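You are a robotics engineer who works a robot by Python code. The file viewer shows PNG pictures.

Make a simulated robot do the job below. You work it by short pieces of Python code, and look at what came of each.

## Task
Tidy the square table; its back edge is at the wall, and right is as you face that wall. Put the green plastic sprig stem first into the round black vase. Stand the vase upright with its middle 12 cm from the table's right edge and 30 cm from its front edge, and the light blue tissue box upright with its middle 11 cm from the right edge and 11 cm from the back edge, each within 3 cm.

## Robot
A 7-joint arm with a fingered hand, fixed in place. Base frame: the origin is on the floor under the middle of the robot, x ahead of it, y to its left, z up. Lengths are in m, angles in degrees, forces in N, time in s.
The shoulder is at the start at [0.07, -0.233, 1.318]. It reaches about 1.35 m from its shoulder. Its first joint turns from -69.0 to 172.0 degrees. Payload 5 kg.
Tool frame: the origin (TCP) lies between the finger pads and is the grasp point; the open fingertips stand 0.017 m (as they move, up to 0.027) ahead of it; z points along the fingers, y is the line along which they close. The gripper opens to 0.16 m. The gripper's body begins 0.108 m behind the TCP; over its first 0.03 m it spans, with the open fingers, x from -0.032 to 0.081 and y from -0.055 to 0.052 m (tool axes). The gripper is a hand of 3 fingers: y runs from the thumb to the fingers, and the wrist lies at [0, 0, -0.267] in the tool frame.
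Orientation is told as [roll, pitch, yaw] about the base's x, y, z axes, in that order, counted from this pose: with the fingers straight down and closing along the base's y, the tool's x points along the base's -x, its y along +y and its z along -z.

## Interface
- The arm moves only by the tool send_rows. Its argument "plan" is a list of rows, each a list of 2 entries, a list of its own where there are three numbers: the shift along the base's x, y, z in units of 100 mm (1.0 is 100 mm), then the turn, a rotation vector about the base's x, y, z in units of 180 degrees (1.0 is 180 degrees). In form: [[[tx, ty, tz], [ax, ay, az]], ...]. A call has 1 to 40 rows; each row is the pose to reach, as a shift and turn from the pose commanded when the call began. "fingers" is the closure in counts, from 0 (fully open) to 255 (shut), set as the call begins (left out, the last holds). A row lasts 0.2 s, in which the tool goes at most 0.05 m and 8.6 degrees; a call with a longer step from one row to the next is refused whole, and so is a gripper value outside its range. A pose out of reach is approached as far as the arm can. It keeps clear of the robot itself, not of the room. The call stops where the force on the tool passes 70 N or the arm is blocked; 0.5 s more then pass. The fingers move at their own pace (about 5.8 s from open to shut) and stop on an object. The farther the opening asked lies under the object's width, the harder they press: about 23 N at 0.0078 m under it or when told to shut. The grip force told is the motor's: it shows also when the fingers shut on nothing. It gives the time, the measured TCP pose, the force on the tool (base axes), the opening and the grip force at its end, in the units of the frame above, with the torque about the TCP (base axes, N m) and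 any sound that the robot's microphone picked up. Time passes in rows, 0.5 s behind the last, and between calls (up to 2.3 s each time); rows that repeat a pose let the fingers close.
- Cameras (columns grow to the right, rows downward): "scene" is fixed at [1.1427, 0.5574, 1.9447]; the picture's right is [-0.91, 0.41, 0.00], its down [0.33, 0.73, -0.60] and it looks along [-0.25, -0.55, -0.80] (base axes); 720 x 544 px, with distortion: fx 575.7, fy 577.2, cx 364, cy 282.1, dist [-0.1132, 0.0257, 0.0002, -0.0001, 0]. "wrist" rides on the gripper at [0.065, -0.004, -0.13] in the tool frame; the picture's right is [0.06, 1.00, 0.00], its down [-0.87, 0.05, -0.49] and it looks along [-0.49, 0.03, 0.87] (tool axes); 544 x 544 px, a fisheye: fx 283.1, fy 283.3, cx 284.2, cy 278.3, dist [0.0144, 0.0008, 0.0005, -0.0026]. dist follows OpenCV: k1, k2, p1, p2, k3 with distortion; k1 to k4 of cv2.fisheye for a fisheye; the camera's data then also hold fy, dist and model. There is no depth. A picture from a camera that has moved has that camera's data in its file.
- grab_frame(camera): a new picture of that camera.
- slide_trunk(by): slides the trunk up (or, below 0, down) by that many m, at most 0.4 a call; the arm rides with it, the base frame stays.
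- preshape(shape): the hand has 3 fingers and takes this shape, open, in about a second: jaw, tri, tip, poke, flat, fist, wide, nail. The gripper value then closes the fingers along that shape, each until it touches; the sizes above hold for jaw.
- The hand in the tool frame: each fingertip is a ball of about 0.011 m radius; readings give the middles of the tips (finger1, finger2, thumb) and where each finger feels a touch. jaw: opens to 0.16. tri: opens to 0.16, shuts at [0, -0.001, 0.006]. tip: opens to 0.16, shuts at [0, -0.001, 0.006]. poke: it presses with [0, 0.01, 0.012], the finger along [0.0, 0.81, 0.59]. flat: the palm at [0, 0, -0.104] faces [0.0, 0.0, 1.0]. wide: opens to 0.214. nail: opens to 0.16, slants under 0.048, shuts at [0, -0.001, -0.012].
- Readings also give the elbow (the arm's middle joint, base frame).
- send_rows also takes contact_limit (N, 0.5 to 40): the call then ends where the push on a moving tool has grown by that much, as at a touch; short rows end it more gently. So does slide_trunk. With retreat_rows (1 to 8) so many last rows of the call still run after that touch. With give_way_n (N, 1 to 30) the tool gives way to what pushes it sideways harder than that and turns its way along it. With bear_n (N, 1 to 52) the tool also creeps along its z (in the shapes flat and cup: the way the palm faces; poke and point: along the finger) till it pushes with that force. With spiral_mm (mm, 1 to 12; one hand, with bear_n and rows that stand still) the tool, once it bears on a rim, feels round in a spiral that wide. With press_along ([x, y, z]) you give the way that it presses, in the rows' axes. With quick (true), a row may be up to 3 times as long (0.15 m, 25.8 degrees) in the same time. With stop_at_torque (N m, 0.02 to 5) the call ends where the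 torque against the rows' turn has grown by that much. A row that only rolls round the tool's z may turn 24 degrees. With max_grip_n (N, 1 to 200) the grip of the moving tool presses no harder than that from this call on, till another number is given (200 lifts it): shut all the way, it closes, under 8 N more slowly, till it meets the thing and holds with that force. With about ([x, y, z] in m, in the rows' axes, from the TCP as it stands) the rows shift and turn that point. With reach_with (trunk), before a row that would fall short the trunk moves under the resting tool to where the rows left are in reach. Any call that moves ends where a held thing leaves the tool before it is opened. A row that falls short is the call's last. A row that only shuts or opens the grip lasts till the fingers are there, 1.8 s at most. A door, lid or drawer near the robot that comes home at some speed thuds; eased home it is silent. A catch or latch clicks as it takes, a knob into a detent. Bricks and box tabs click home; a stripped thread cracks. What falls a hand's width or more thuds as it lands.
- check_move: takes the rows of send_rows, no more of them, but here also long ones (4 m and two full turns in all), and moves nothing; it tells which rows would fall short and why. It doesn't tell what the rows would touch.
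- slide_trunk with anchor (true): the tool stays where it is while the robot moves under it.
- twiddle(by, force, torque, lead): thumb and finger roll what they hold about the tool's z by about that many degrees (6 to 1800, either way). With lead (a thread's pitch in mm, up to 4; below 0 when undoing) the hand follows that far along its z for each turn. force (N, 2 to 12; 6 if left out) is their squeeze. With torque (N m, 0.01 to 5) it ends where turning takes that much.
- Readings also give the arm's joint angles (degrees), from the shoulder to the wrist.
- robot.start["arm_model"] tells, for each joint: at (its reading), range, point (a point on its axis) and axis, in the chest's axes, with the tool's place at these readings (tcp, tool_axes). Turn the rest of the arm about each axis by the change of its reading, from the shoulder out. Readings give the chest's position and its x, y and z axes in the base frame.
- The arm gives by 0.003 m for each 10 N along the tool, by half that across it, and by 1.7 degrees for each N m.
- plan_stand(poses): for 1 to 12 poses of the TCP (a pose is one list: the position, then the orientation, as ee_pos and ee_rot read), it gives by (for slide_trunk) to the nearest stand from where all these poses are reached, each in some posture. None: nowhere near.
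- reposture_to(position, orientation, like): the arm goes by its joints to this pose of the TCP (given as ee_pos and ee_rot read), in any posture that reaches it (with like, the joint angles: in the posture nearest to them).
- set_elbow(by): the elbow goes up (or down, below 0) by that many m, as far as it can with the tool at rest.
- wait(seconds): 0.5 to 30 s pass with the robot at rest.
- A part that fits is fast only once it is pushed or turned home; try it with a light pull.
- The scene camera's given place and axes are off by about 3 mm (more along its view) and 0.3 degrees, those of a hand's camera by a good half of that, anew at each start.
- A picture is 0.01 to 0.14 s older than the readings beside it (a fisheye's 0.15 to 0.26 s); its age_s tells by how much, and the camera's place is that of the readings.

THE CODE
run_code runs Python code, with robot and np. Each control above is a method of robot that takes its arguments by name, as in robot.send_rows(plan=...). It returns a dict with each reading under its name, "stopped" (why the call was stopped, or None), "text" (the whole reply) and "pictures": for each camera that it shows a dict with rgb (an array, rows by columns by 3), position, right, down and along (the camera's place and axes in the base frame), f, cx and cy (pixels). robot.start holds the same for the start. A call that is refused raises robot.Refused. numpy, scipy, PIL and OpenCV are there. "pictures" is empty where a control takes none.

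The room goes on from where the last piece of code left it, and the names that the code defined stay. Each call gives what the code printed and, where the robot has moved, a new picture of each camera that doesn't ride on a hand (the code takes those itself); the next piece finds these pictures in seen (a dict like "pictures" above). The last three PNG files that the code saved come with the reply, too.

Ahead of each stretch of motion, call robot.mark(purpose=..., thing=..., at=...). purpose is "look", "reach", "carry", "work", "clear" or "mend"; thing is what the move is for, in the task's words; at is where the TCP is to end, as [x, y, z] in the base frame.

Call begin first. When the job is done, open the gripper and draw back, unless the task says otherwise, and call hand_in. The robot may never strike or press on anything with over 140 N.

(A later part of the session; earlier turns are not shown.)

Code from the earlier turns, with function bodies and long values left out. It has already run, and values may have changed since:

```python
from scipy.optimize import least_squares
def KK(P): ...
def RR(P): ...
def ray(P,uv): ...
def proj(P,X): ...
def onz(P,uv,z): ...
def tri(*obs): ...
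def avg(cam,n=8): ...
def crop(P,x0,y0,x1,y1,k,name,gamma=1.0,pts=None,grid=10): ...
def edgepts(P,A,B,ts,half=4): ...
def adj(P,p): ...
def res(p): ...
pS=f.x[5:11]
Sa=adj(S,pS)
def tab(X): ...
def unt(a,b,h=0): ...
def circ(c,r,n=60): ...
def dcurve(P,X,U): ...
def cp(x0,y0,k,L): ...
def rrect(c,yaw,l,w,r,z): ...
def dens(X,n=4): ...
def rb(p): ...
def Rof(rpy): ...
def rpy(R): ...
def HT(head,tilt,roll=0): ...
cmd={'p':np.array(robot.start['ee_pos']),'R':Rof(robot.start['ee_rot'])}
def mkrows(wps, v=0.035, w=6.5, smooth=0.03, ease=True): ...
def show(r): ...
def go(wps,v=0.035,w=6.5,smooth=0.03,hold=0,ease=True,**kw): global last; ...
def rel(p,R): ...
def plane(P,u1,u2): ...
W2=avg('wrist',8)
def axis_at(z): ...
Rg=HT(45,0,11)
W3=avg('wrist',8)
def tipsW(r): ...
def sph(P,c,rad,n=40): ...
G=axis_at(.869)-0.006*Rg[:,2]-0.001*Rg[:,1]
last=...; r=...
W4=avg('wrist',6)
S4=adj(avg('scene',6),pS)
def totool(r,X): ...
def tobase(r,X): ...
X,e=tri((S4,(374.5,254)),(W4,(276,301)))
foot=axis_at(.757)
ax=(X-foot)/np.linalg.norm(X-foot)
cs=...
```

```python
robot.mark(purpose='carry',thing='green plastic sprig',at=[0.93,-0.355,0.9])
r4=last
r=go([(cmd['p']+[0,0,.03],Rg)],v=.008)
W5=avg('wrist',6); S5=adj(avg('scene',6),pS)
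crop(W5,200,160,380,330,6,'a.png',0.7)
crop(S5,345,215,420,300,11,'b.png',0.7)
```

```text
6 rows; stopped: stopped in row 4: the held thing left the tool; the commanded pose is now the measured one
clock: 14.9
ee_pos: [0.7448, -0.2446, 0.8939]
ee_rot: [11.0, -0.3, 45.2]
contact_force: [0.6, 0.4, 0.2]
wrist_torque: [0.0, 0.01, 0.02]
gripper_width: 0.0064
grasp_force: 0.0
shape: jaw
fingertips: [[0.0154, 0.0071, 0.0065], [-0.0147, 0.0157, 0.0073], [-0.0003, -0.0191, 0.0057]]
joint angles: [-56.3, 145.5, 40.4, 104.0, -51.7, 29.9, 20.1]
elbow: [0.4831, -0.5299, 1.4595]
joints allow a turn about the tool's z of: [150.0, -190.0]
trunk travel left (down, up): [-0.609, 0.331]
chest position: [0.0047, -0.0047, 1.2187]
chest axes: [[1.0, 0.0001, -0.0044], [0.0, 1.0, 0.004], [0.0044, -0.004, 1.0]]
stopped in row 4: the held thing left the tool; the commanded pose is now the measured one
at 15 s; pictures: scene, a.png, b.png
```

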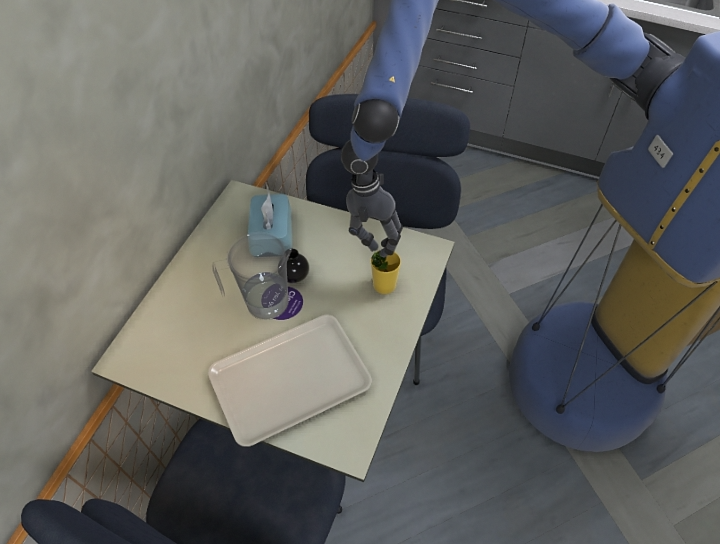

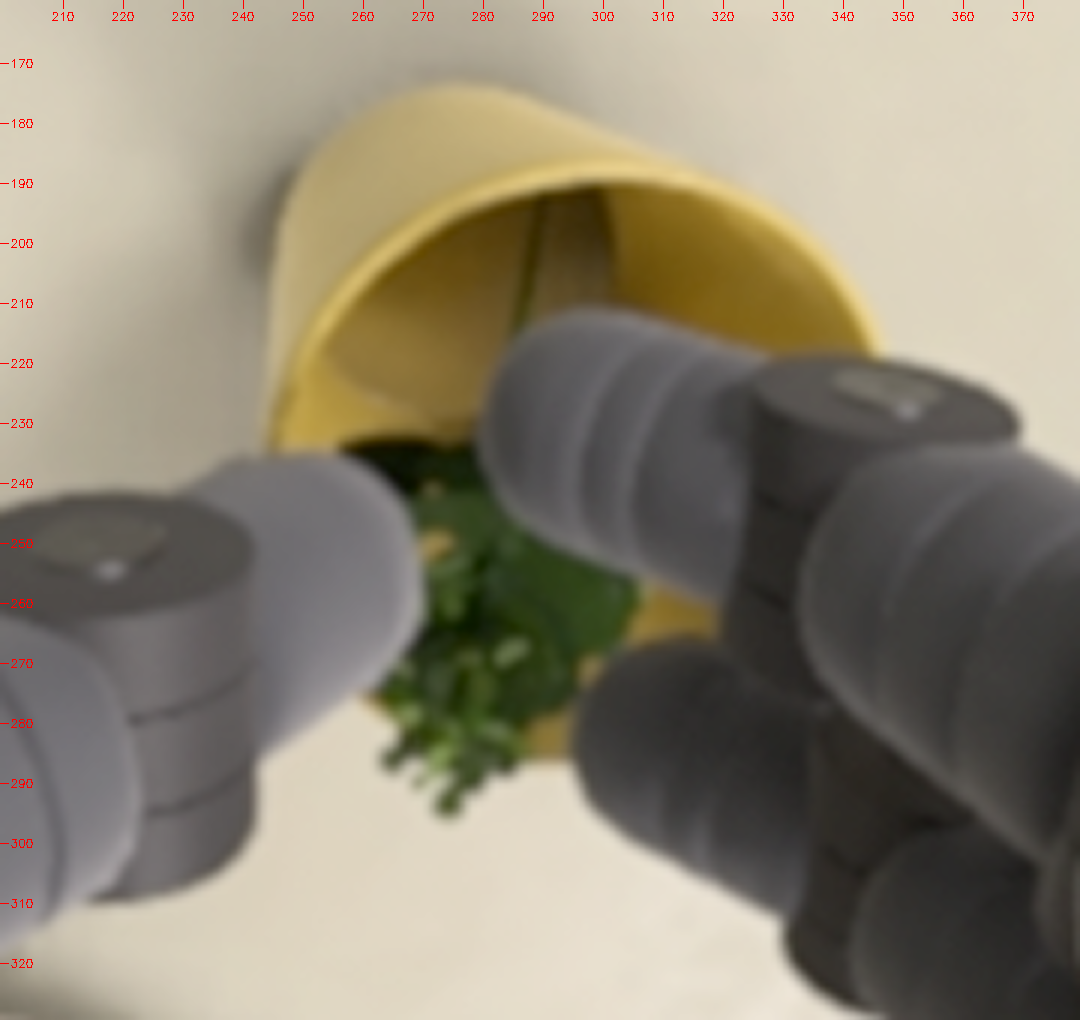

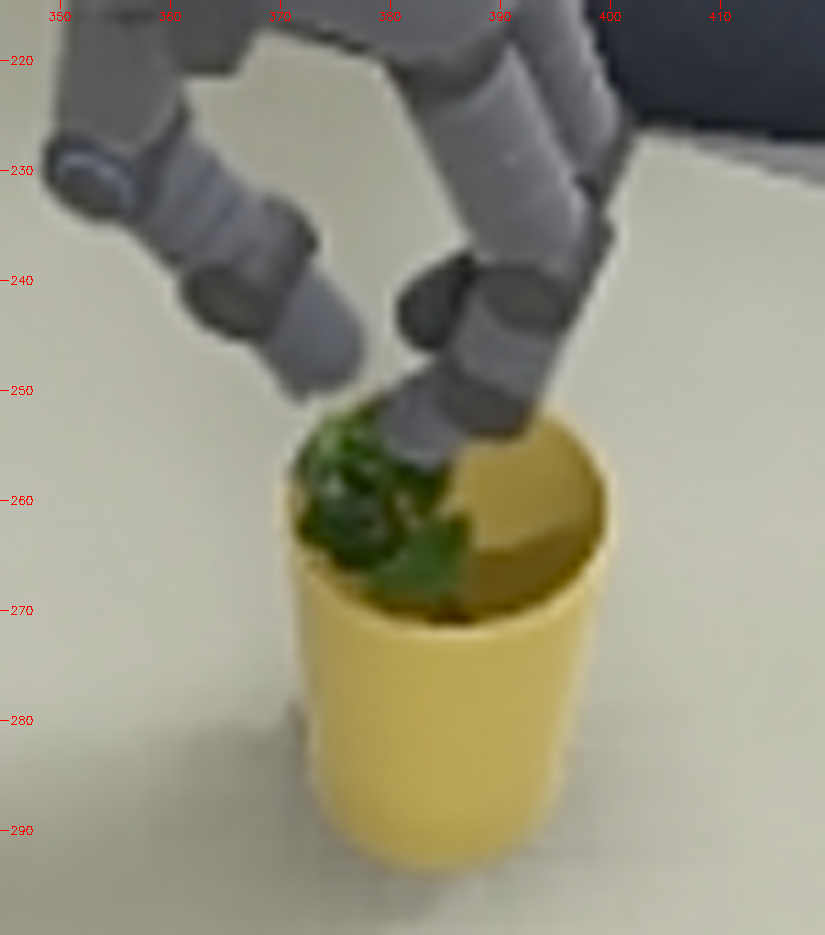

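```python
r5=last
# hand camera's offset from the fingertips
def wfix(P):
    Q=dict(P); R=RR(P); Q['position']=P['position']-R[:,0]*0.0017-R[:,1]*0.0006; return Q
a0=(axis_at(.89)-axis_at(.757)); a0/=np.linalg.norm(a0); f0=axis_at(.757)
for nm,ob in {'rightleaf c':[(Sa,(383,253)),(W3,(295,219)),(W2,(291.5,269))],'right tip':[(Sa,(385.6,253)),(W3,(305,223))],
 'near leaf':[(Sa,(380,250)),(W3,(276.5,210)),(W2,(278,259))],'light leaf':[(Sa,(374,252)),(W3,(262,228)),(W2,(268,268))],
 'topbud':[(Sa,(377.5,246)),(W3,(279,248)),(W2,(273.5,288.5))]}.items():
    X,e=tri(*ob); d=X-f0; print(nm,X,e,'along %.4f rad %.4f'%(d@a0,np.linalg.norm(d-(d@a0)*a0)))
# rim fit
def rimfit(obs):
    g=least_squares(lambda p:np.concatenate([dcurve(P,circ(p[:3],p[3],120),U) for P,U in obs]),[.733,-.227,.851,.037]); return g.x,g.cost
rS0=cp(355,235,16,[(745,410),(520,240),(510,612),(268,430),(686,296),(674,563),(335,553)])
rW3=cp(211,154,7,[(946,470),(650,172),(500,215),(380,310),(800,218),(900,320),(600,770),(800,710),(900,600),(420,700)])
print(rimfit([(Sa,rS0),(W3,rW3)]),rimfit([(Sa,rS0),(wfix(W3),rW3)]))
rS5=cp(345,215,11,[(611,505),(450,634),(290,520),(570,420),(570,595),(340,598)])
rW5=cp(200,160,6,[(600,172),(450,205),(330,320),(280,440),(750,205),(850,300)])
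print(rimfit([(S5,rS5),(W5,rW5)]),rimfit([(S5,rS5),(wfix(W5),rW5)]))
W6=avg('wrist',12); S6=adj(avg('scene',16),pS)
crop(W6,235,180,335,305,9,'a.png',0.55)
crop(S6,362,240,408,280,22,'b.png',0.5,grid=5)
crop(Sa,362,238,408,278,22,'c.png',0.5,grid=5)
```

```text
rightleaf c [ 0.7352 -0.2393  0.869 ] [array([-0.3,  0. ]), array([ 0.9, -0.2]), array([-0. , -0.1])] along 0.1135 rad 0.0101
right tip [ 0.7314 -0.2336  0.8732] [array([-0.4,  0.1]), array([ 1.4, -0.5])] along 0.1158 rad 0.0170
near leaf [ 0.739  -0.2535  0.8666] [array([-1.2,  0.1]), array([ 1.6, -2.4]), array([1.7, 0.9])] along 0.1146 rad 0.0116
light leaf [ 0.7546 -0.2518  0.8682] [array([-0.7,  0.2]), array([ 1.6, -3.1]), array([0.2, 1.5])] along 0.1187 rad 0.0127
topbud [ 0.7506 -0.2448  0.896 ] [array([-1.4,  0.2]), array([ 2.6, -5.1]), array([1.1, 2.4])] along 0.1434 rad 0.0040
(array([ 0.7344, -0.2261,  0.8526,  0.0354]), np.float64(5.563275139819817)) (array([ 0.7352, -0.2273,  0.8516,  0.0354]), np.float64(8.258970704953045))
(array([ 0.735 , -0.2278,  0.8526,  0.0352]), np.float64(2.1434211697831245)) (array([ 0.7358, -0.2291,  0.8517,  0.0352]), np.float64(4.275699345716241))
at 15 s; pictures: a.png, b.png, c.png
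```

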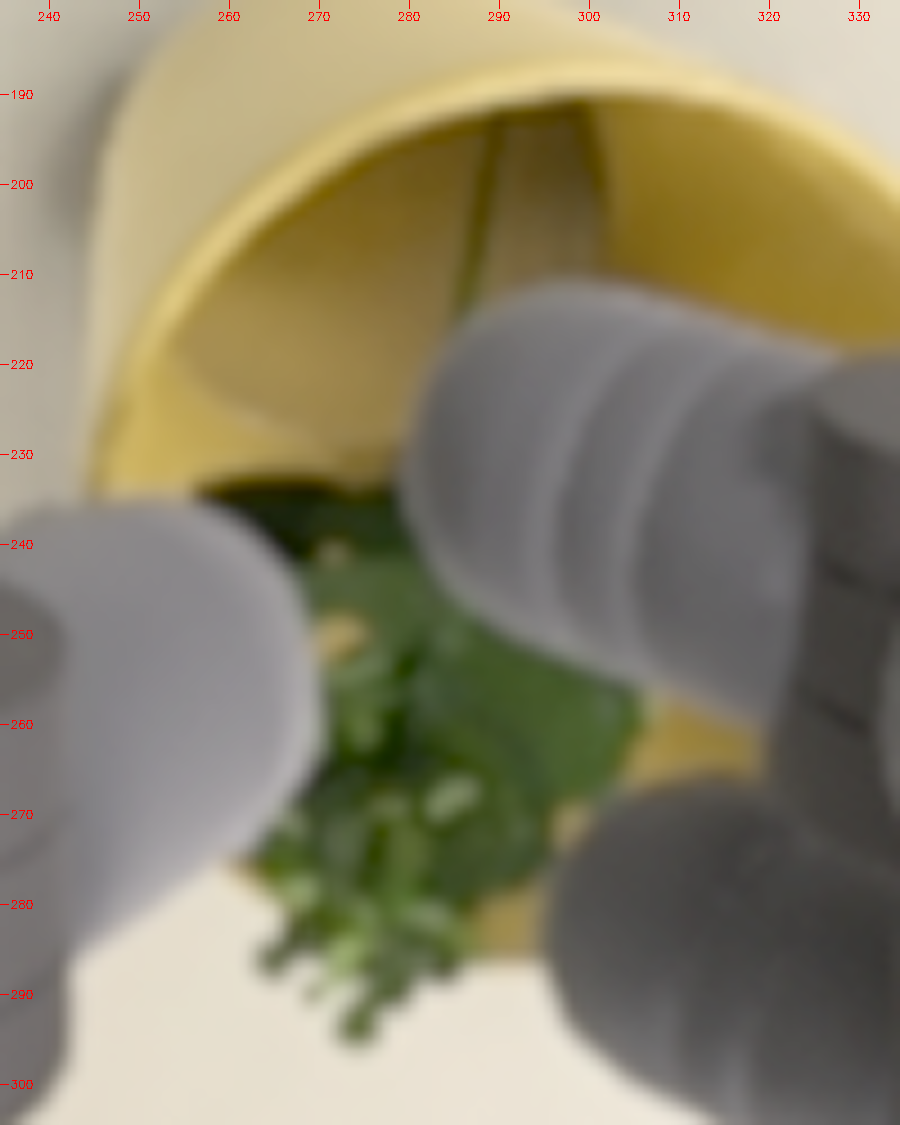

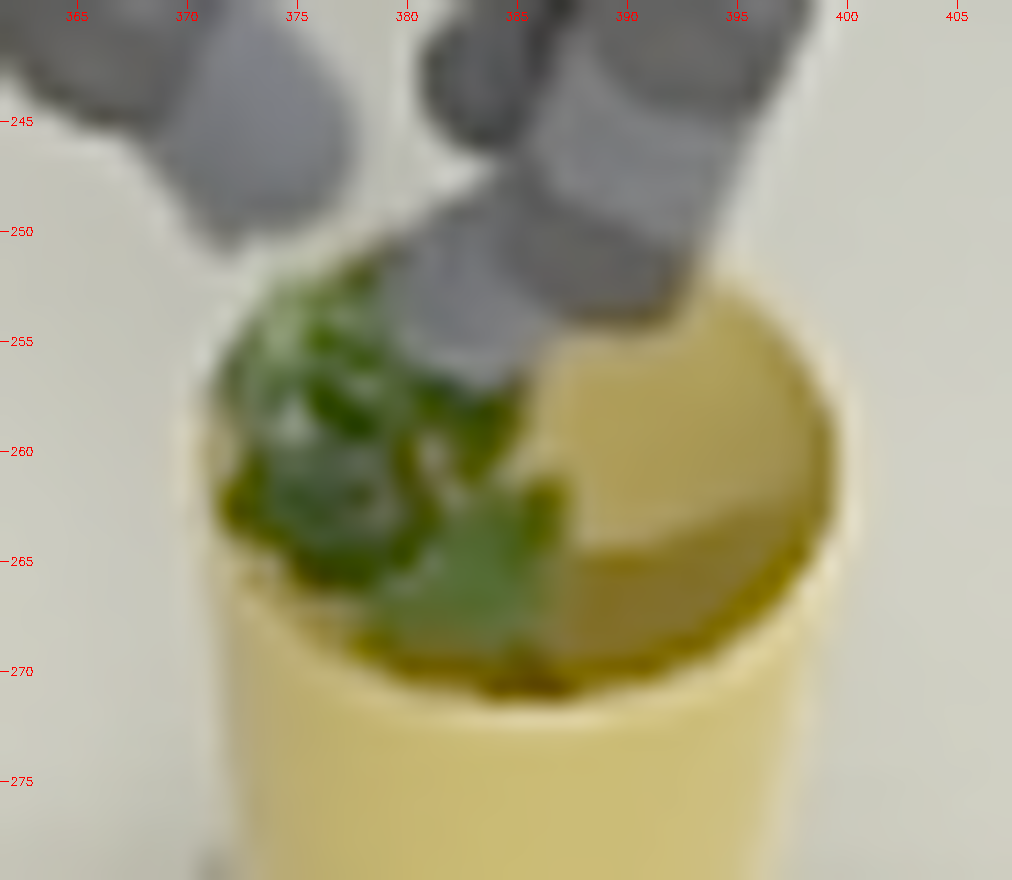

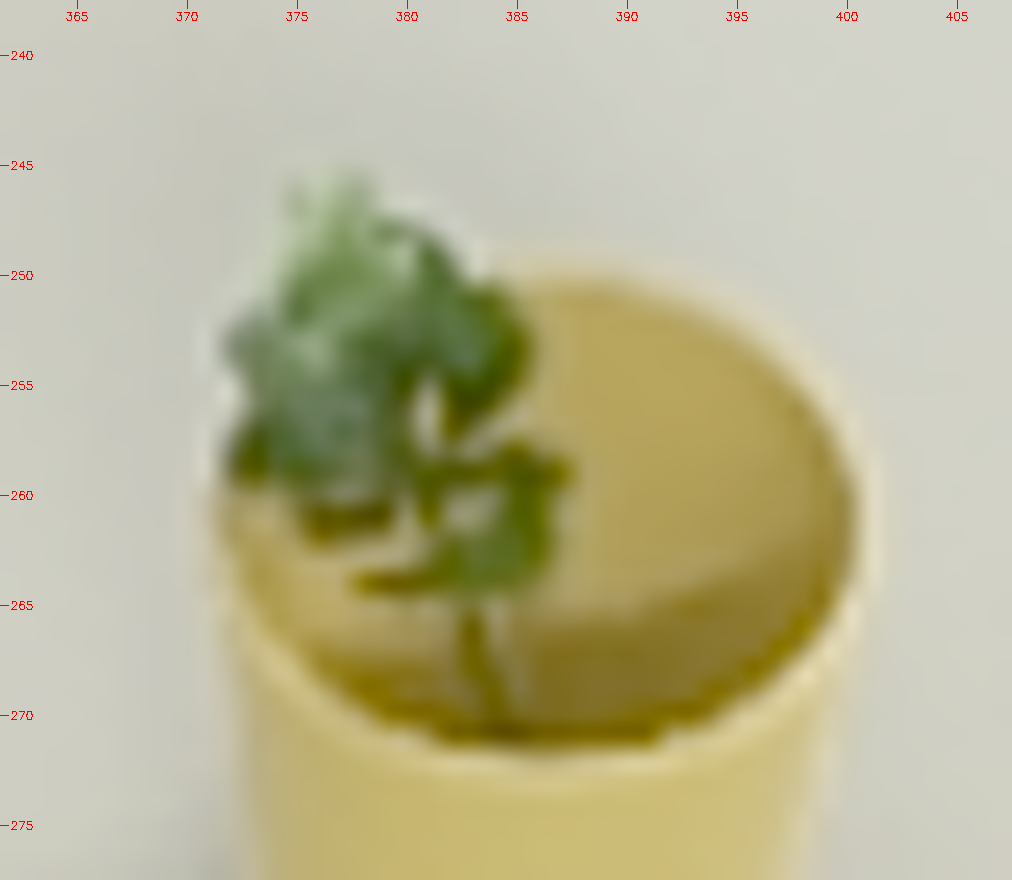

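```python
Wf=wfix(W6)
T6,e=tri((S6,(374.5,254.5)),(Wf,(275,286)));print(T6,e)
m1,e1=plane(S6,(385.3,270.7),(374.7,254.5)); m2,e2=plane(Wf,(289.3,192),(276,286))
print(np.degrees(np.arccos(abs(m1@m2))))
C=np.array([.7355,-.2286])
def ax6(z): return np.linalg.solve([m1,m2,[0,0,1]],[e1,e2,z])
for z in (.757,.85,.865,.885): q=ax6(z); d=q[:2]-C; print(q,np.linalg.norm(d),np.degrees(np.arctan2(d[1],d[0])))
d=ax6(.885)-ax6(.757); print('len',np.linalg.norm(d),'lean',np.degrees(np.arccos(d[2]/np.linalg.norm(d))),'head',np.degrees(np.arctan2(d[1],d[0])))
print('scene check of tips',proj(S6,tipsW(r5)))
for yaw in (60,70,78): print(robot.check_move(plan=[rel([.757,-.235,.895],HT(yaw,0,2)),rel([.757,-.235,.871],HT(yaw,0,2)),rel([.733,-.228,.871],HT(yaw,0,2)),rel([.733,-.228,1.0],HT(yaw,0,-5))])['text'])
```

```text
[ 0.7609 -0.2325  0.8838] [array([-0.1, -0. ]), array([ 0.6, -0.2])]
48.98296844211896
[ 0.7114 -0.2344  0.757 ] 0.024731925907637908 -166.55569286215947
[ 0.7472 -0.2332  0.85  ] 0.012573003407210324 -21.423104044180906
[ 0.753 -0.233  0.865] 0.018018695692897685 -14.152269948171599
[ 0.7607 -0.2328  0.885 ] 0.02550282410884856 -9.380167914963447
len 0.13714501106057606 lean 21.0418090371266 head 1.854585599025801
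scene check of tips [[383.6731 243.7983]
 [382.9283 253.5116]
 [371.3604 246.744 ]]
every row is in reach
fingertips at the last pose, as now bent (base frame): [[0.721, -0.238, 0.992], [0.73, -0.209, 0.991], [0.749, -0.237, 0.996]]
every row is in reach
fingertips at the last pose, as now bent (base frame): [[0.722, -0.241, 0.992], [0.726, -0.21, 0.991], [0.75, -0.235, 0.996]]
every row is in reach
fingertips at the last pose, as now bent (base frame): [[0.724, -0.242, 0.992], [0.724, -0.211, 0.991], [0.751, -0.232, 0.996]]
at 15 s; pictures: scene
```

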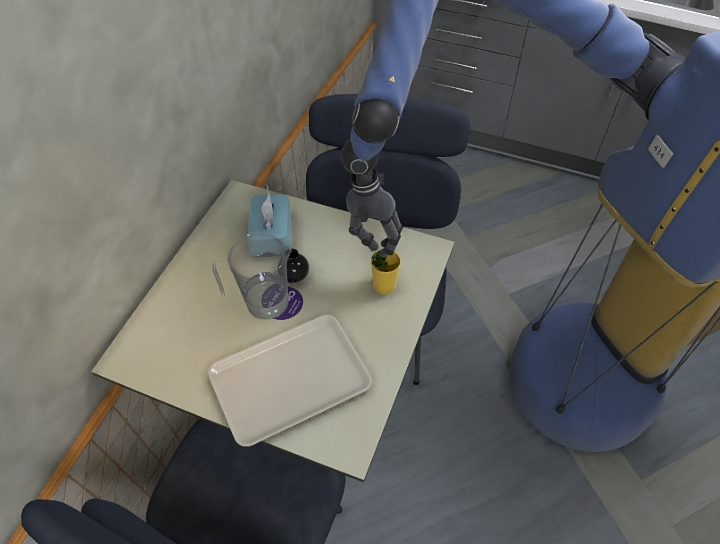

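```python
Rg=HT(80,0,2)
robot.mark(purpose='mend',thing='green plastic sprig',at=[0.734,-0.229,0.871])
r=go([([.7555,-.2333,.895],Rg)],v=.01,w=4,fingers=174)
W7=avg('wrist',10); S7=adj(avg('scene',10),pS); r7=last
crop(wfix(W7),190,160,380,320,6,'a.png',0.6,pts=np.vstack([[ax6(z) for z in np.arange(.757,.89,.01)],circ([*C,.852],.0352)]))
crop(S7,350,225,415,295,14,'b.png',0.55,grid=5)
```

```text
11 rows; stopped: None
clock: 17.7
ee_pos: [0.7562, -0.2343, 0.8954]
ee_rot: [1.9, 0.1, 80.0]
contact_force: [0.3, -0.2, 0.7]
wrist_torque: [-0.02, 0.01, 0.01]
gripper_width: 0.0498
grasp_force: 0.1
shape: jaw
fingertips: [[0.0147, 0.0362, 0.0066], [-0.0145, 0.0358, 0.0063], [0.0004, -0.0371, 0.0043]]
joint angles: [-58.9, 146.7, 47.1, 105.8, -60.3, 19.7, -12.4]
elbow: [0.4987, -0.5209, 1.4452]
joints allow a turn about the tool's z of: [180.0, -160.0]
trunk travel left (down, up): [-0.609, 0.331]
chest position: [0.005, -0.0047, 1.2183]
chest axes: [[1.0, 0.0, -0.0047], [0.0, 1.0, 0.0039], [0.0047, -0.0039, 1.0]]
at 18 s; pictures: scene, a.png, b.png
```

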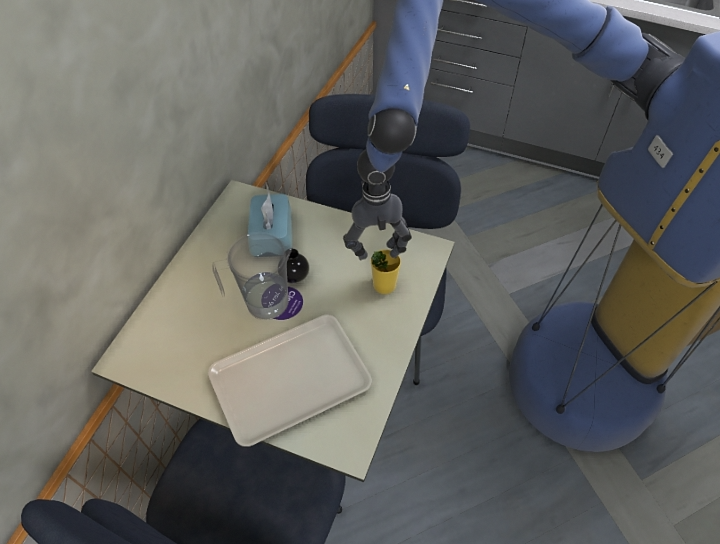

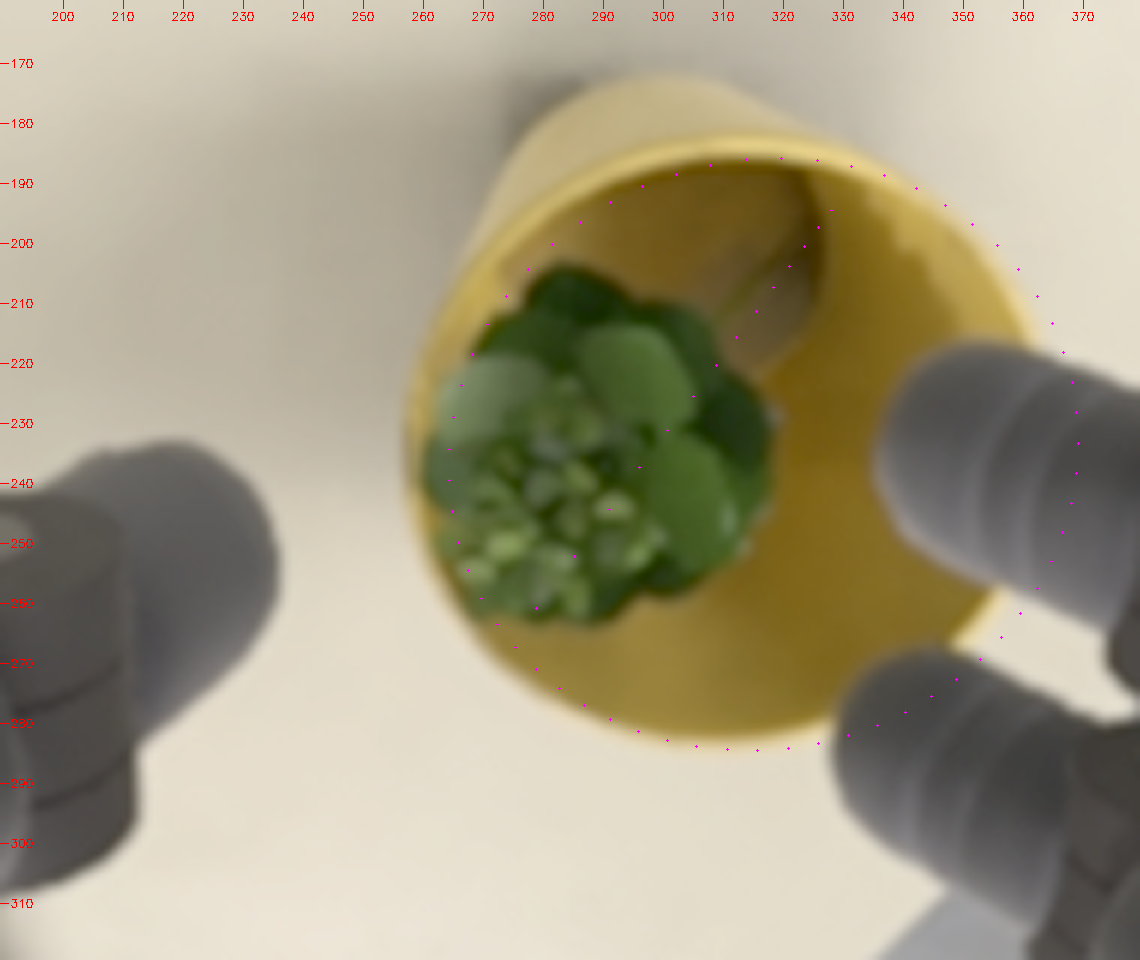

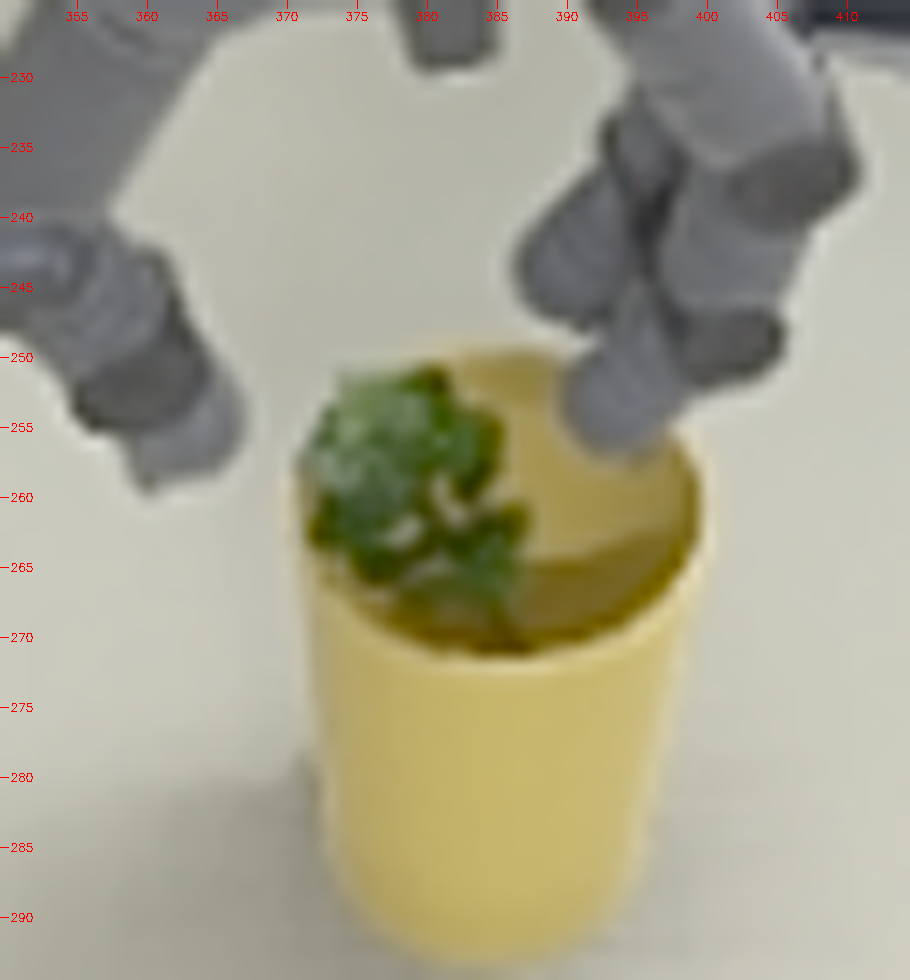

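```python
rW7=cp(190,160,6,[(740,146),(600,182),(480,270),(415,420),(500,665),(700,738),(820,722),(900,190),(1000,290),(975,622)])
rS7=cp(350,225,14,[(705,500),(500,665),(298,500),(520,350),(655,612),(365,620)])
rW4=cp(200,160,6,[(660,210),(500,250),(370,350),(305,470),(800,245),(900,330)])
for fx in (lambda P:P,wfix):
    print(rimfit([(S7,rS7),(fx(W7),rW7)]),rimfit([(S7,rS7),(fx(W7),rW7),(fx(W5),rW5),(fx(W4),rW4)]))
    Wf=fx(W7)
    print(tri((S7,(375.3,253.5)),(Wf,(272,252))))
    print('right leaf',tri((S7,(382.7,256.3)),(Wf,(304,243))))
    m1,e1=plane(S7,(386,270.5),(375.3,253.5)); m2,e2=plane(Wf,(318,203),(274,252))
    for z in (.757,.865,.885): print(ax6(z))
    for u in [(271,226),(295,222),(304,243),(261,236),(262,228),(313,246)]: print(u,onz(Wf,u,.864))
print(proj(S7,tipsW(r7)))
```

```text
(array([ 0.7376, -0.2291,  0.8514,  0.0352]), np.float64(6.406049394949509)) (array([ 0.7365, -0.2278,  0.8504,  0.0354]), np.float64(26.492238762432784))
(array([ 0.7604, -0.2351,  0.8839]), [array([-1.2,  0.1]), array([5.1, 1.2])])
right leaf (array([ 0.7418, -0.2315,  0.8676]), [array([-1. ,  0.2]), array([4.2, 0.8])])
[ 0.71   -0.2358  0.757 ]
[ 0.7506 -0.2394  0.865 ]
[ 0.7581 -0.2401  0.885 ]
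(271, 226) [ 0.7627 -0.2443  0.864 ]
(295, 222) [ 0.7482 -0.245   0.864 ]
(304, 243) [ 0.744  -0.2308  0.864 ]
(261, 236) [ 0.7696 -0.2388  0.864 ]
(262, 228) [ 0.7682 -0.2438  0.864 ]
(313, 246) [ 0.7386 -0.2281  0.864 ]
(array([ 0.7391, -0.2297,  0.8508,  0.0353]), np.float64(11.169874961500128)) (array([ 0.7377, -0.2282,  0.8485,  0.0358]), np.float64(29.710905888297074))
(array([ 0.7612, -0.2355,  0.8836]), [array([-1.6,  0.2]), array([6.7, 1.6])])
right leaf (array([ 0.7425, -0.2319,  0.8672]), [array([-1.4,  0.3]), array([5.7, 1.1])])
[ 0.7101 -0.2381  0.757 ]
[ 0.7506 -0.2418  0.865 ]
[ 0.7582 -0.2425  0.885 ]
(271, 226) [ 0.7643 -0.2451  0.864 ]
(295, 222) [ 0.7498 -0.2458  0.864 ]
(304, 243) [ 0.7457 -0.2317  0.864 ]
(261, 236) [ 0.7711 -0.2396  0.864 ]
(262, 228) [ 0.7698 -0.2446  0.864 ]
(313, 246) [ 0.7403 -0.229   0.864 ]
[[388.8581 244.1941]
 [392.056  253.218 ]
 [360.7992 254.5822]]
at 18 s; pictures: none, as the robot has not moved
```

```python
def sfix(P,r,seen_uv):
    T=tipsW(r); d=(np.array(seen_uv)-proj(P,T)).mean(0); R=RR(P); z=(T.mean(0)-P['position'])@R[:,2]
    Q=dict(P); Q['position']=P['position']-(R[:,0]*d[0]+R[:,1]*d[1])*z/P['f']; return Q
Sf=sfix(S7,r7,[(390,244),(393.7,253.3),(362.7,254.5)]); Wf=wfix(W7)
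rf=rimfit([(Sf,rS7),(Wf,rW7)]); print(rf, tri((Sf,(375.3,253.5)),(Wf,(272,252))))
m1,e1=plane(Sf,(386,270.5),(375.3,253.5)); m2,e2=plane(Wf,(318,203),(274,252))
print(ax6(.757),ax6(.865))
H=ax6(.865)
assert np.linalg.norm(H[:2]-r7['ee_pos'][:2])<.004 and abs(rf[0][2]-.851)<.002
cmd['p']=np.array(r7['ee_pos'])
zg=rf[0][2]+0.0007+0.0175+0.001; print('zg',zg)
y0=(H[1]-.2345)/2
r=go([([.7562,y0,zg],Rg),([.738,y0+.0025,zg],Rg)],v=.005,smooth=.004,contact_limit=2.5)
W8=avg('wrist',6); S8=adj(avg('scene',6),pS); r8=last
crop(W8,190,160,380,330,6,'a.png',0.6)
crop(S8,350,225,415,295,14,'b.png',0.55,grid=5)
```

```text
(array([ 0.7394, -0.23  ,  0.8515,  0.0351]), np.float64(2.980966988408773)) (array([ 0.7629, -0.2363,  0.8838]), [array([-0.8,  0.1]), array([3.4, 0.8])])
[ 0.7135 -0.2349  0.757 ] [ 0.754  -0.2386  0.865 ]
Traceback (most recent call last):
  File "code19", line 10, in <module>
    assert np.linalg.norm(H[:2]-r7['ee_pos'][:2])<.004 and abs(rf[0][2]-.851)<.002
           ^^^^^^^^^^^^^^^^^^^^^^^^^^^^^^^^^^^^^^^^^^^^^^^^^^^^^^^^^^^^^^^^^^^^^^^
AssertionError
at 18 s; pictures: none, as the robot has not moved
```

```python
cmd['p']=np.array(r7['ee_pos'])
zg=0.8707; y0=-.236
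r=go([([.756,y0,zg],Rg),([.738,y0+.003,zg],Rg)],v=.005,smooth=.004,contact_limit=2.5)
W8=avg('wrist',6); S8=adj(avg('scene',6),pS); r8=last
crop(W8,190,160,380,330,6,'a.png',0.6)
crop(S8,350,225,415,295,14,'b.png',0.55,grid=5)
```

```text
11 rows; stopped: None
clock: 20.3
ee_pos: [0.7371, -0.2335, 0.8698]
ee_rot: [1.9, 0.1, 80.0]
contact_force: [0.0, -0.4, 0.5]
wrist_torque: [0.01, 0.04, 0.02]
gripper_width: 0.0498
grasp_force: 0.0
shape: jaw
fingertips: [[0.0147, 0.0362, 0.0066], [-0.0145, 0.0358, 0.0063], [0.0004, -0.0371, 0.0043]]
joint angles: [-60.0, 146.2, 46.3, 108.4, -58.7, 17.2, -10.6]
elbow: [0.5019, -0.5211, 1.4372]
joints allow a turn about the tool's z of: [180.0, -160.0]
trunk travel left (down, up): [-0.609, 0.331]
chest position: [0.0049, -0.0046, 1.2183]
chest axes: [[1.0, 0.0, -0.0046], [0.0, 1.0, 0.0038], [0.0046, -0.0038, 1.0]]
at 20 s; pictures: scene, a.png, b.png
```

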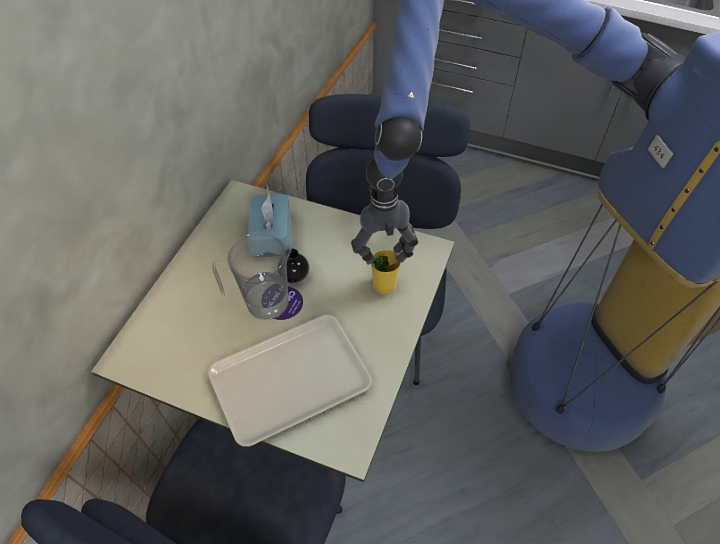

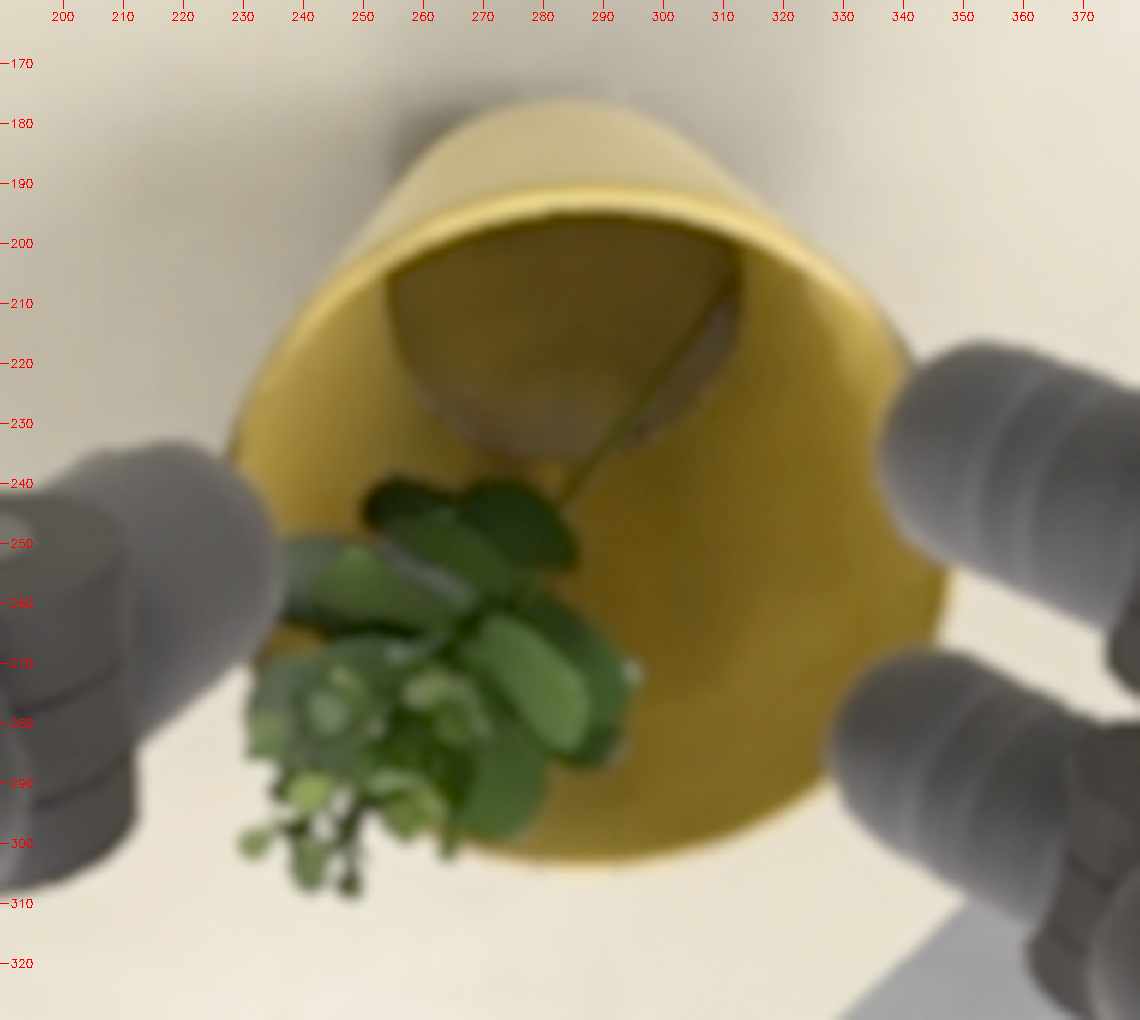

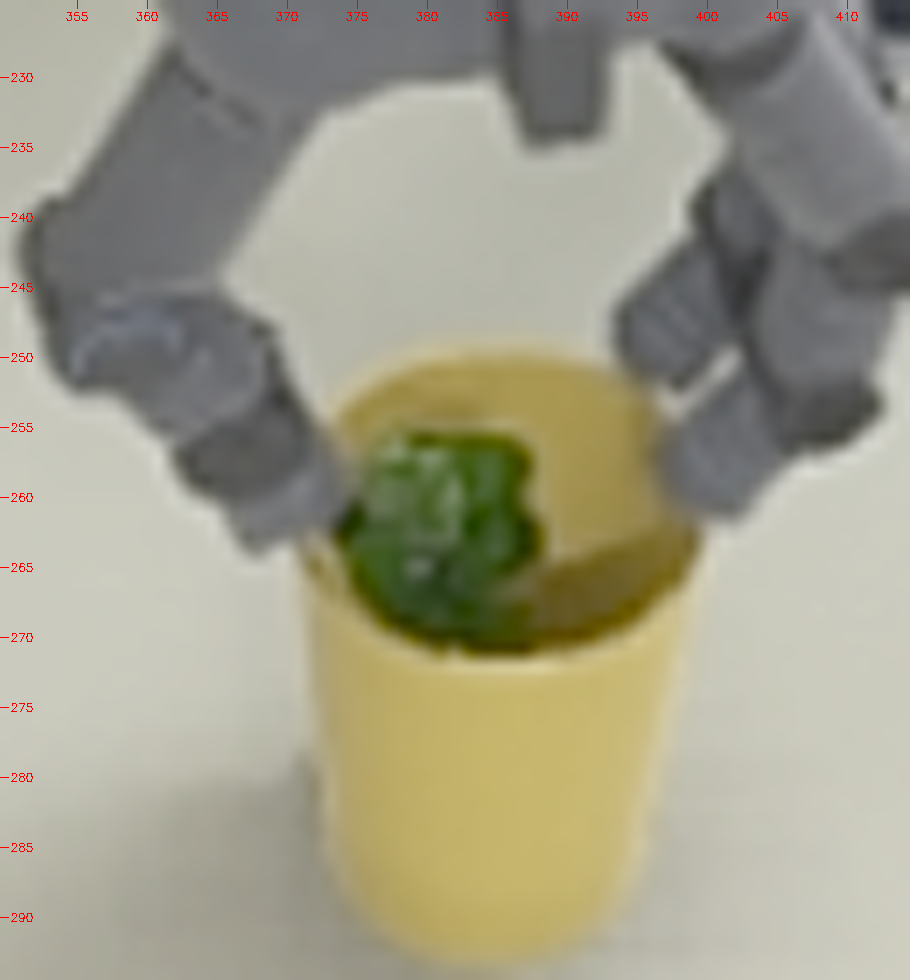

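```python
print(proj(S8,tipsW(r8)))
Sf=sfix(S8,r8,[(397.5,248),(400.8,257.3),(370.3,258.8)]); Wf=wfix(W8)
rW8=cp(190,160,6,[(590,197),(450,222),(320,310),(235,440),(750,228),(880,330),(950,580),(590,866),(760,820),(480,852)])
rf=rimfit([(Sf,rS7),(Wf,rW8)]); print(rf)
T8,e=tri((Sf,(379,258)),(Wf,(245,294))); print(T8,e,totool(r8,T8))
F8=onz(Wf,(311,205),.757); print('foot',F8,np.linalg.norm(F8[:2]-rf[0][:2]))
print('bottom',[onz(Wf,u,.757) for u in [(254,208),(313.5,208),(283,236)]])
a8=(T8-F8)/np.linalg.norm(T8-F8); print(a8,np.linalg.norm(T8-F8),np.degrees(np.arccos(a8[2])),np.degrees(np.arctan2(a8[1],a8[0])))
def ar(B,F,a): d=B-F; return round(d@a,4),round(np.linalg.norm(d-(d@a)*a),4)
print('tips',[ar(B,F8,a8) for B in tipsW(r8)])
def wall(F,a,c):
    out=[]
    for z in (.83,.84,.851):
        Q=circ([c[0],c[1],z],.034-(.851-z)*.08,180); L=[ar(B,F,a) for B in Q]; out.append(min(L,key=lambda t:t[1]))
    return out
print('wall now',wall(F8,a8,rf[0]))
print('wall start',wall(f0,a0,[.7335,-.2263]))
F6=np.array([.7114,-.2344,.757]); a6=(T6-F6)/np.linalg.norm(T6-F6)
print('wall 6',wall(F6,a6,[.7358,-.2291]))
T4,e=tri((S4,(374.5,254)),(wfix(W4),(276,301))); a4=(T4-F6)/np.linalg.norm(T4-F6)
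print('pinch',[ar(B,F6,a4) for B in tipsW(r4)],[ar(tobase(r4,c),F6,a4) for c in r4['touch'][1:]])
W8=avg('wrist',16)
crop(wfix(W8),220,195,320,315,9,'a.png',0.5,pts=[F8+a8*s for s in np.arange(0,.141,.01)])
crop(Sf,366,246,402,278,26,'b.png',0.45,grid=5,pts=[F8+a8*s for s in np.arange(0,.141,.01)])
```

```text
[[395.6893 248.7818]
 [398.9145 257.7039]
 [368.2261 259.047 ]]
(array([ 0.7361, -0.2279,  0.8521,  0.0355]), np.float64(1.3900950661211866))
[ 0.7594 -0.2212  0.8806] [array([-0.1,  0. ]), array([0.6, 0.1])] [-0.016  -0.0195 -0.0115]
foot [ 0.7111 -0.2282  0.757 ] 0.02500326426445993
bottom [array([ 0.7614, -0.2317,  0.757 ]), array([ 0.7091, -0.2252,  0.757 ]), array([ 0.7392, -0.2018,  0.757 ])]
[0.3636 0.053  0.9301] 0.13292900210450642 21.556536322314017 8.287067750986873
tips [(np.float64(0.0947), np.float64(0.0539)), (np.float64(0.0984), np.float64(0.0468)), (np.float64(0.1218), np.float64(0.0265))]
wall now [(np.float64(0.0884), np.float64(0.0257)), (np.float64(0.0981), np.float64(0.0229)), (np.float64(0.1088), np.float64(0.0198))]
wall start [(np.float64(0.081), np.float64(0.0213)), (np.float64(0.0909), np.float64(0.0196)), (np.float64(0.102), np.float64(0.0177))]
wall 6 [(np.float64(0.0864), np.float64(0.0253)), (np.float64(0.0971), np.float64(0.0228)), (np.float64(0.1081), np.float64(0.0198))]
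pinch [(np.float64(0.1115), np.float64(0.0294)), (np.float64(0.1181), np.float64(0.0239)), (np.float64(0.1206), np.float64(0.0276))] [(np.float64(0.114), np.float64(0.0148)), (np.float64(0.1142), np.float64(0.0202))]
at 20 s; pictures: a.png, b.png
```

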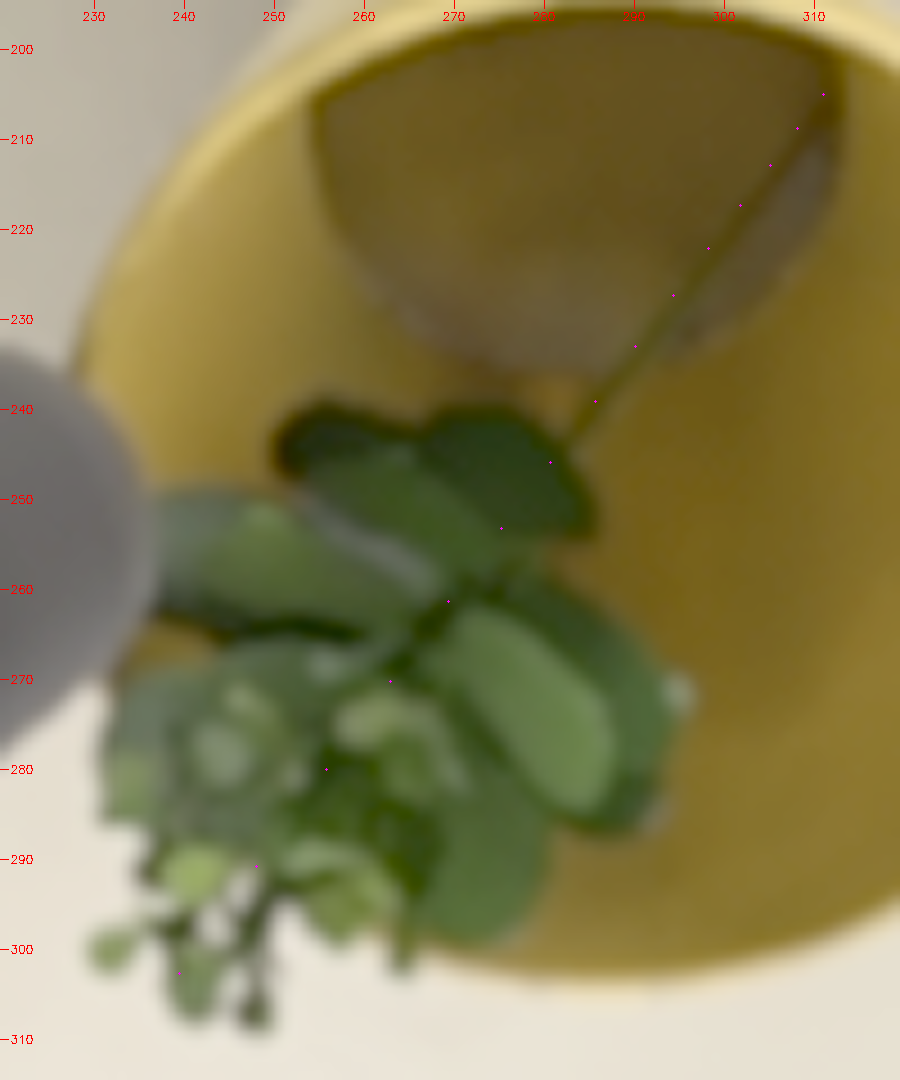

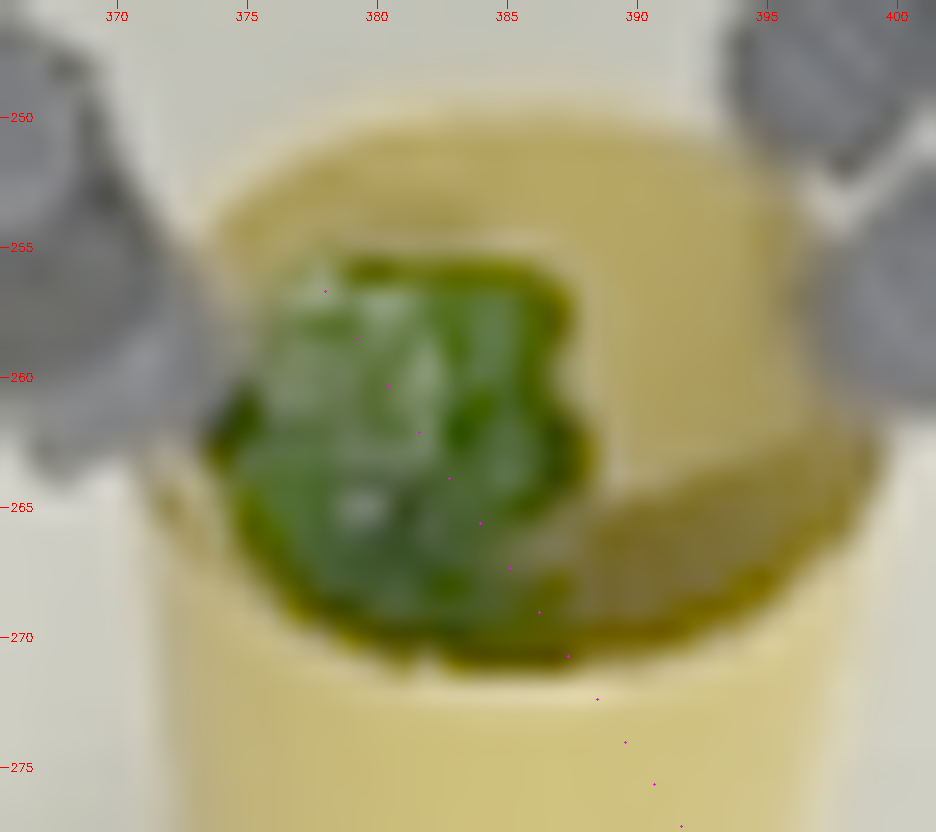

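```python
Rn=HT(-85,0,-4)
wp=[([.746,-.233,.898],HT(78,0,2)),([.753,-.229,.908],HT(20,0,0)),([.753,-.228,.903],Rn)]
rows=mkrows(wp,v=.01,w=8,smooth=.015); print(len(rows))
print(robot.check_move(plan=rows+[rel([.752,-.228,.8725],Rn),rel([.724,-.228,.8665],Rn),rel([.73,-.228,1.0],HT(-85,0,4)),rel([.83,-.30,1.02],HT(-25,0,0)),rel([.915,-.36,1.0],HT(30,8,0))])['text'])
```

```text
26
every row is in reach
fingertips at the last pose, as now bent (base frame): [[0.885, -0.335, 0.99], [0.911, -0.321, 0.994], [0.934, -0.391, 0.994]]
at 20 s; pictures: scene
```

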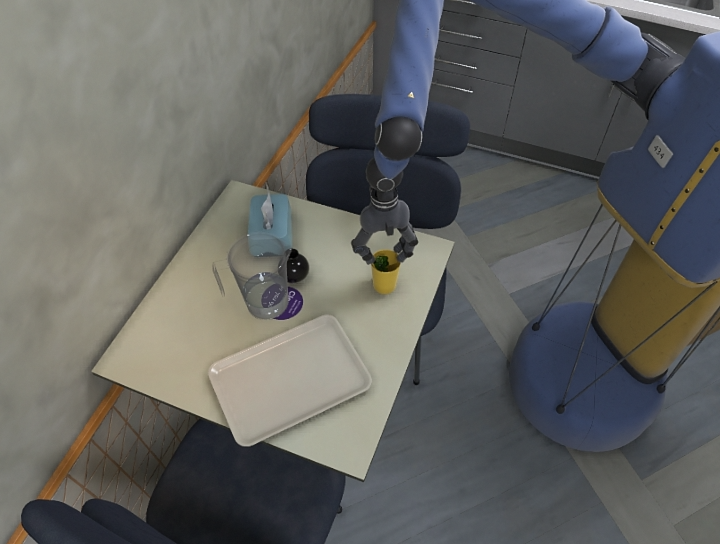

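```python
robot.mark(purpose='mend',thing='green plastic sprig',at=[0.725,-0.228,0.867])
r=go(wp,v=.01,w=8,smooth=.015)
W9=avg('wrist',10); S9=adj(avg('scene',10),pS); r9=last
print(proj(S9,tipsW(r9)))
crop(W9,180,155,370,325,6,'a.png',0.6)
crop(S9,350,225,415,295,14,'b.png',0.55,grid=5)
```

```text
26 rows; stopped: None
clock: 26.0
ee_pos: [0.7526, -0.2279, 0.9005]
ee_rot: [-4.4, 0.0, -85.4]
contact_force: [0.1, 0.1, -0.7]
wrist_torque: [0.0, 0.02, -0.02]
gripper_width: 0.0498
grasp_force: 0.0
shape: jaw
fingertips: [[0.0147, 0.0362, 0.0066], [-0.0145, 0.0358, 0.0063], [0.0004, -0.0371, 0.0043]]
joint angles: [-62.4, 145.8, 53.4, 104.0, -67.3, 20.5, 150.9]
elbow: [0.5071, -0.5246, 1.4216]
joints allow a turn about the tool's z of: [20.0, -320.0]
trunk travel left (down, up): [-0.609, 0.331]
chest position: [0.0059, -0.0049, 1.2186]
chest axes: [[1.0, -0.0001, -0.0049], [0.0001, 1.0, 0.0037], [0.0049, -0.0037, 1.0]]
[[368.3414 262.6775]
 [362.4689 254.1287]
 [392.0811 244.8773]]
at 26 s; pictures: scene, a.png, b.png
```

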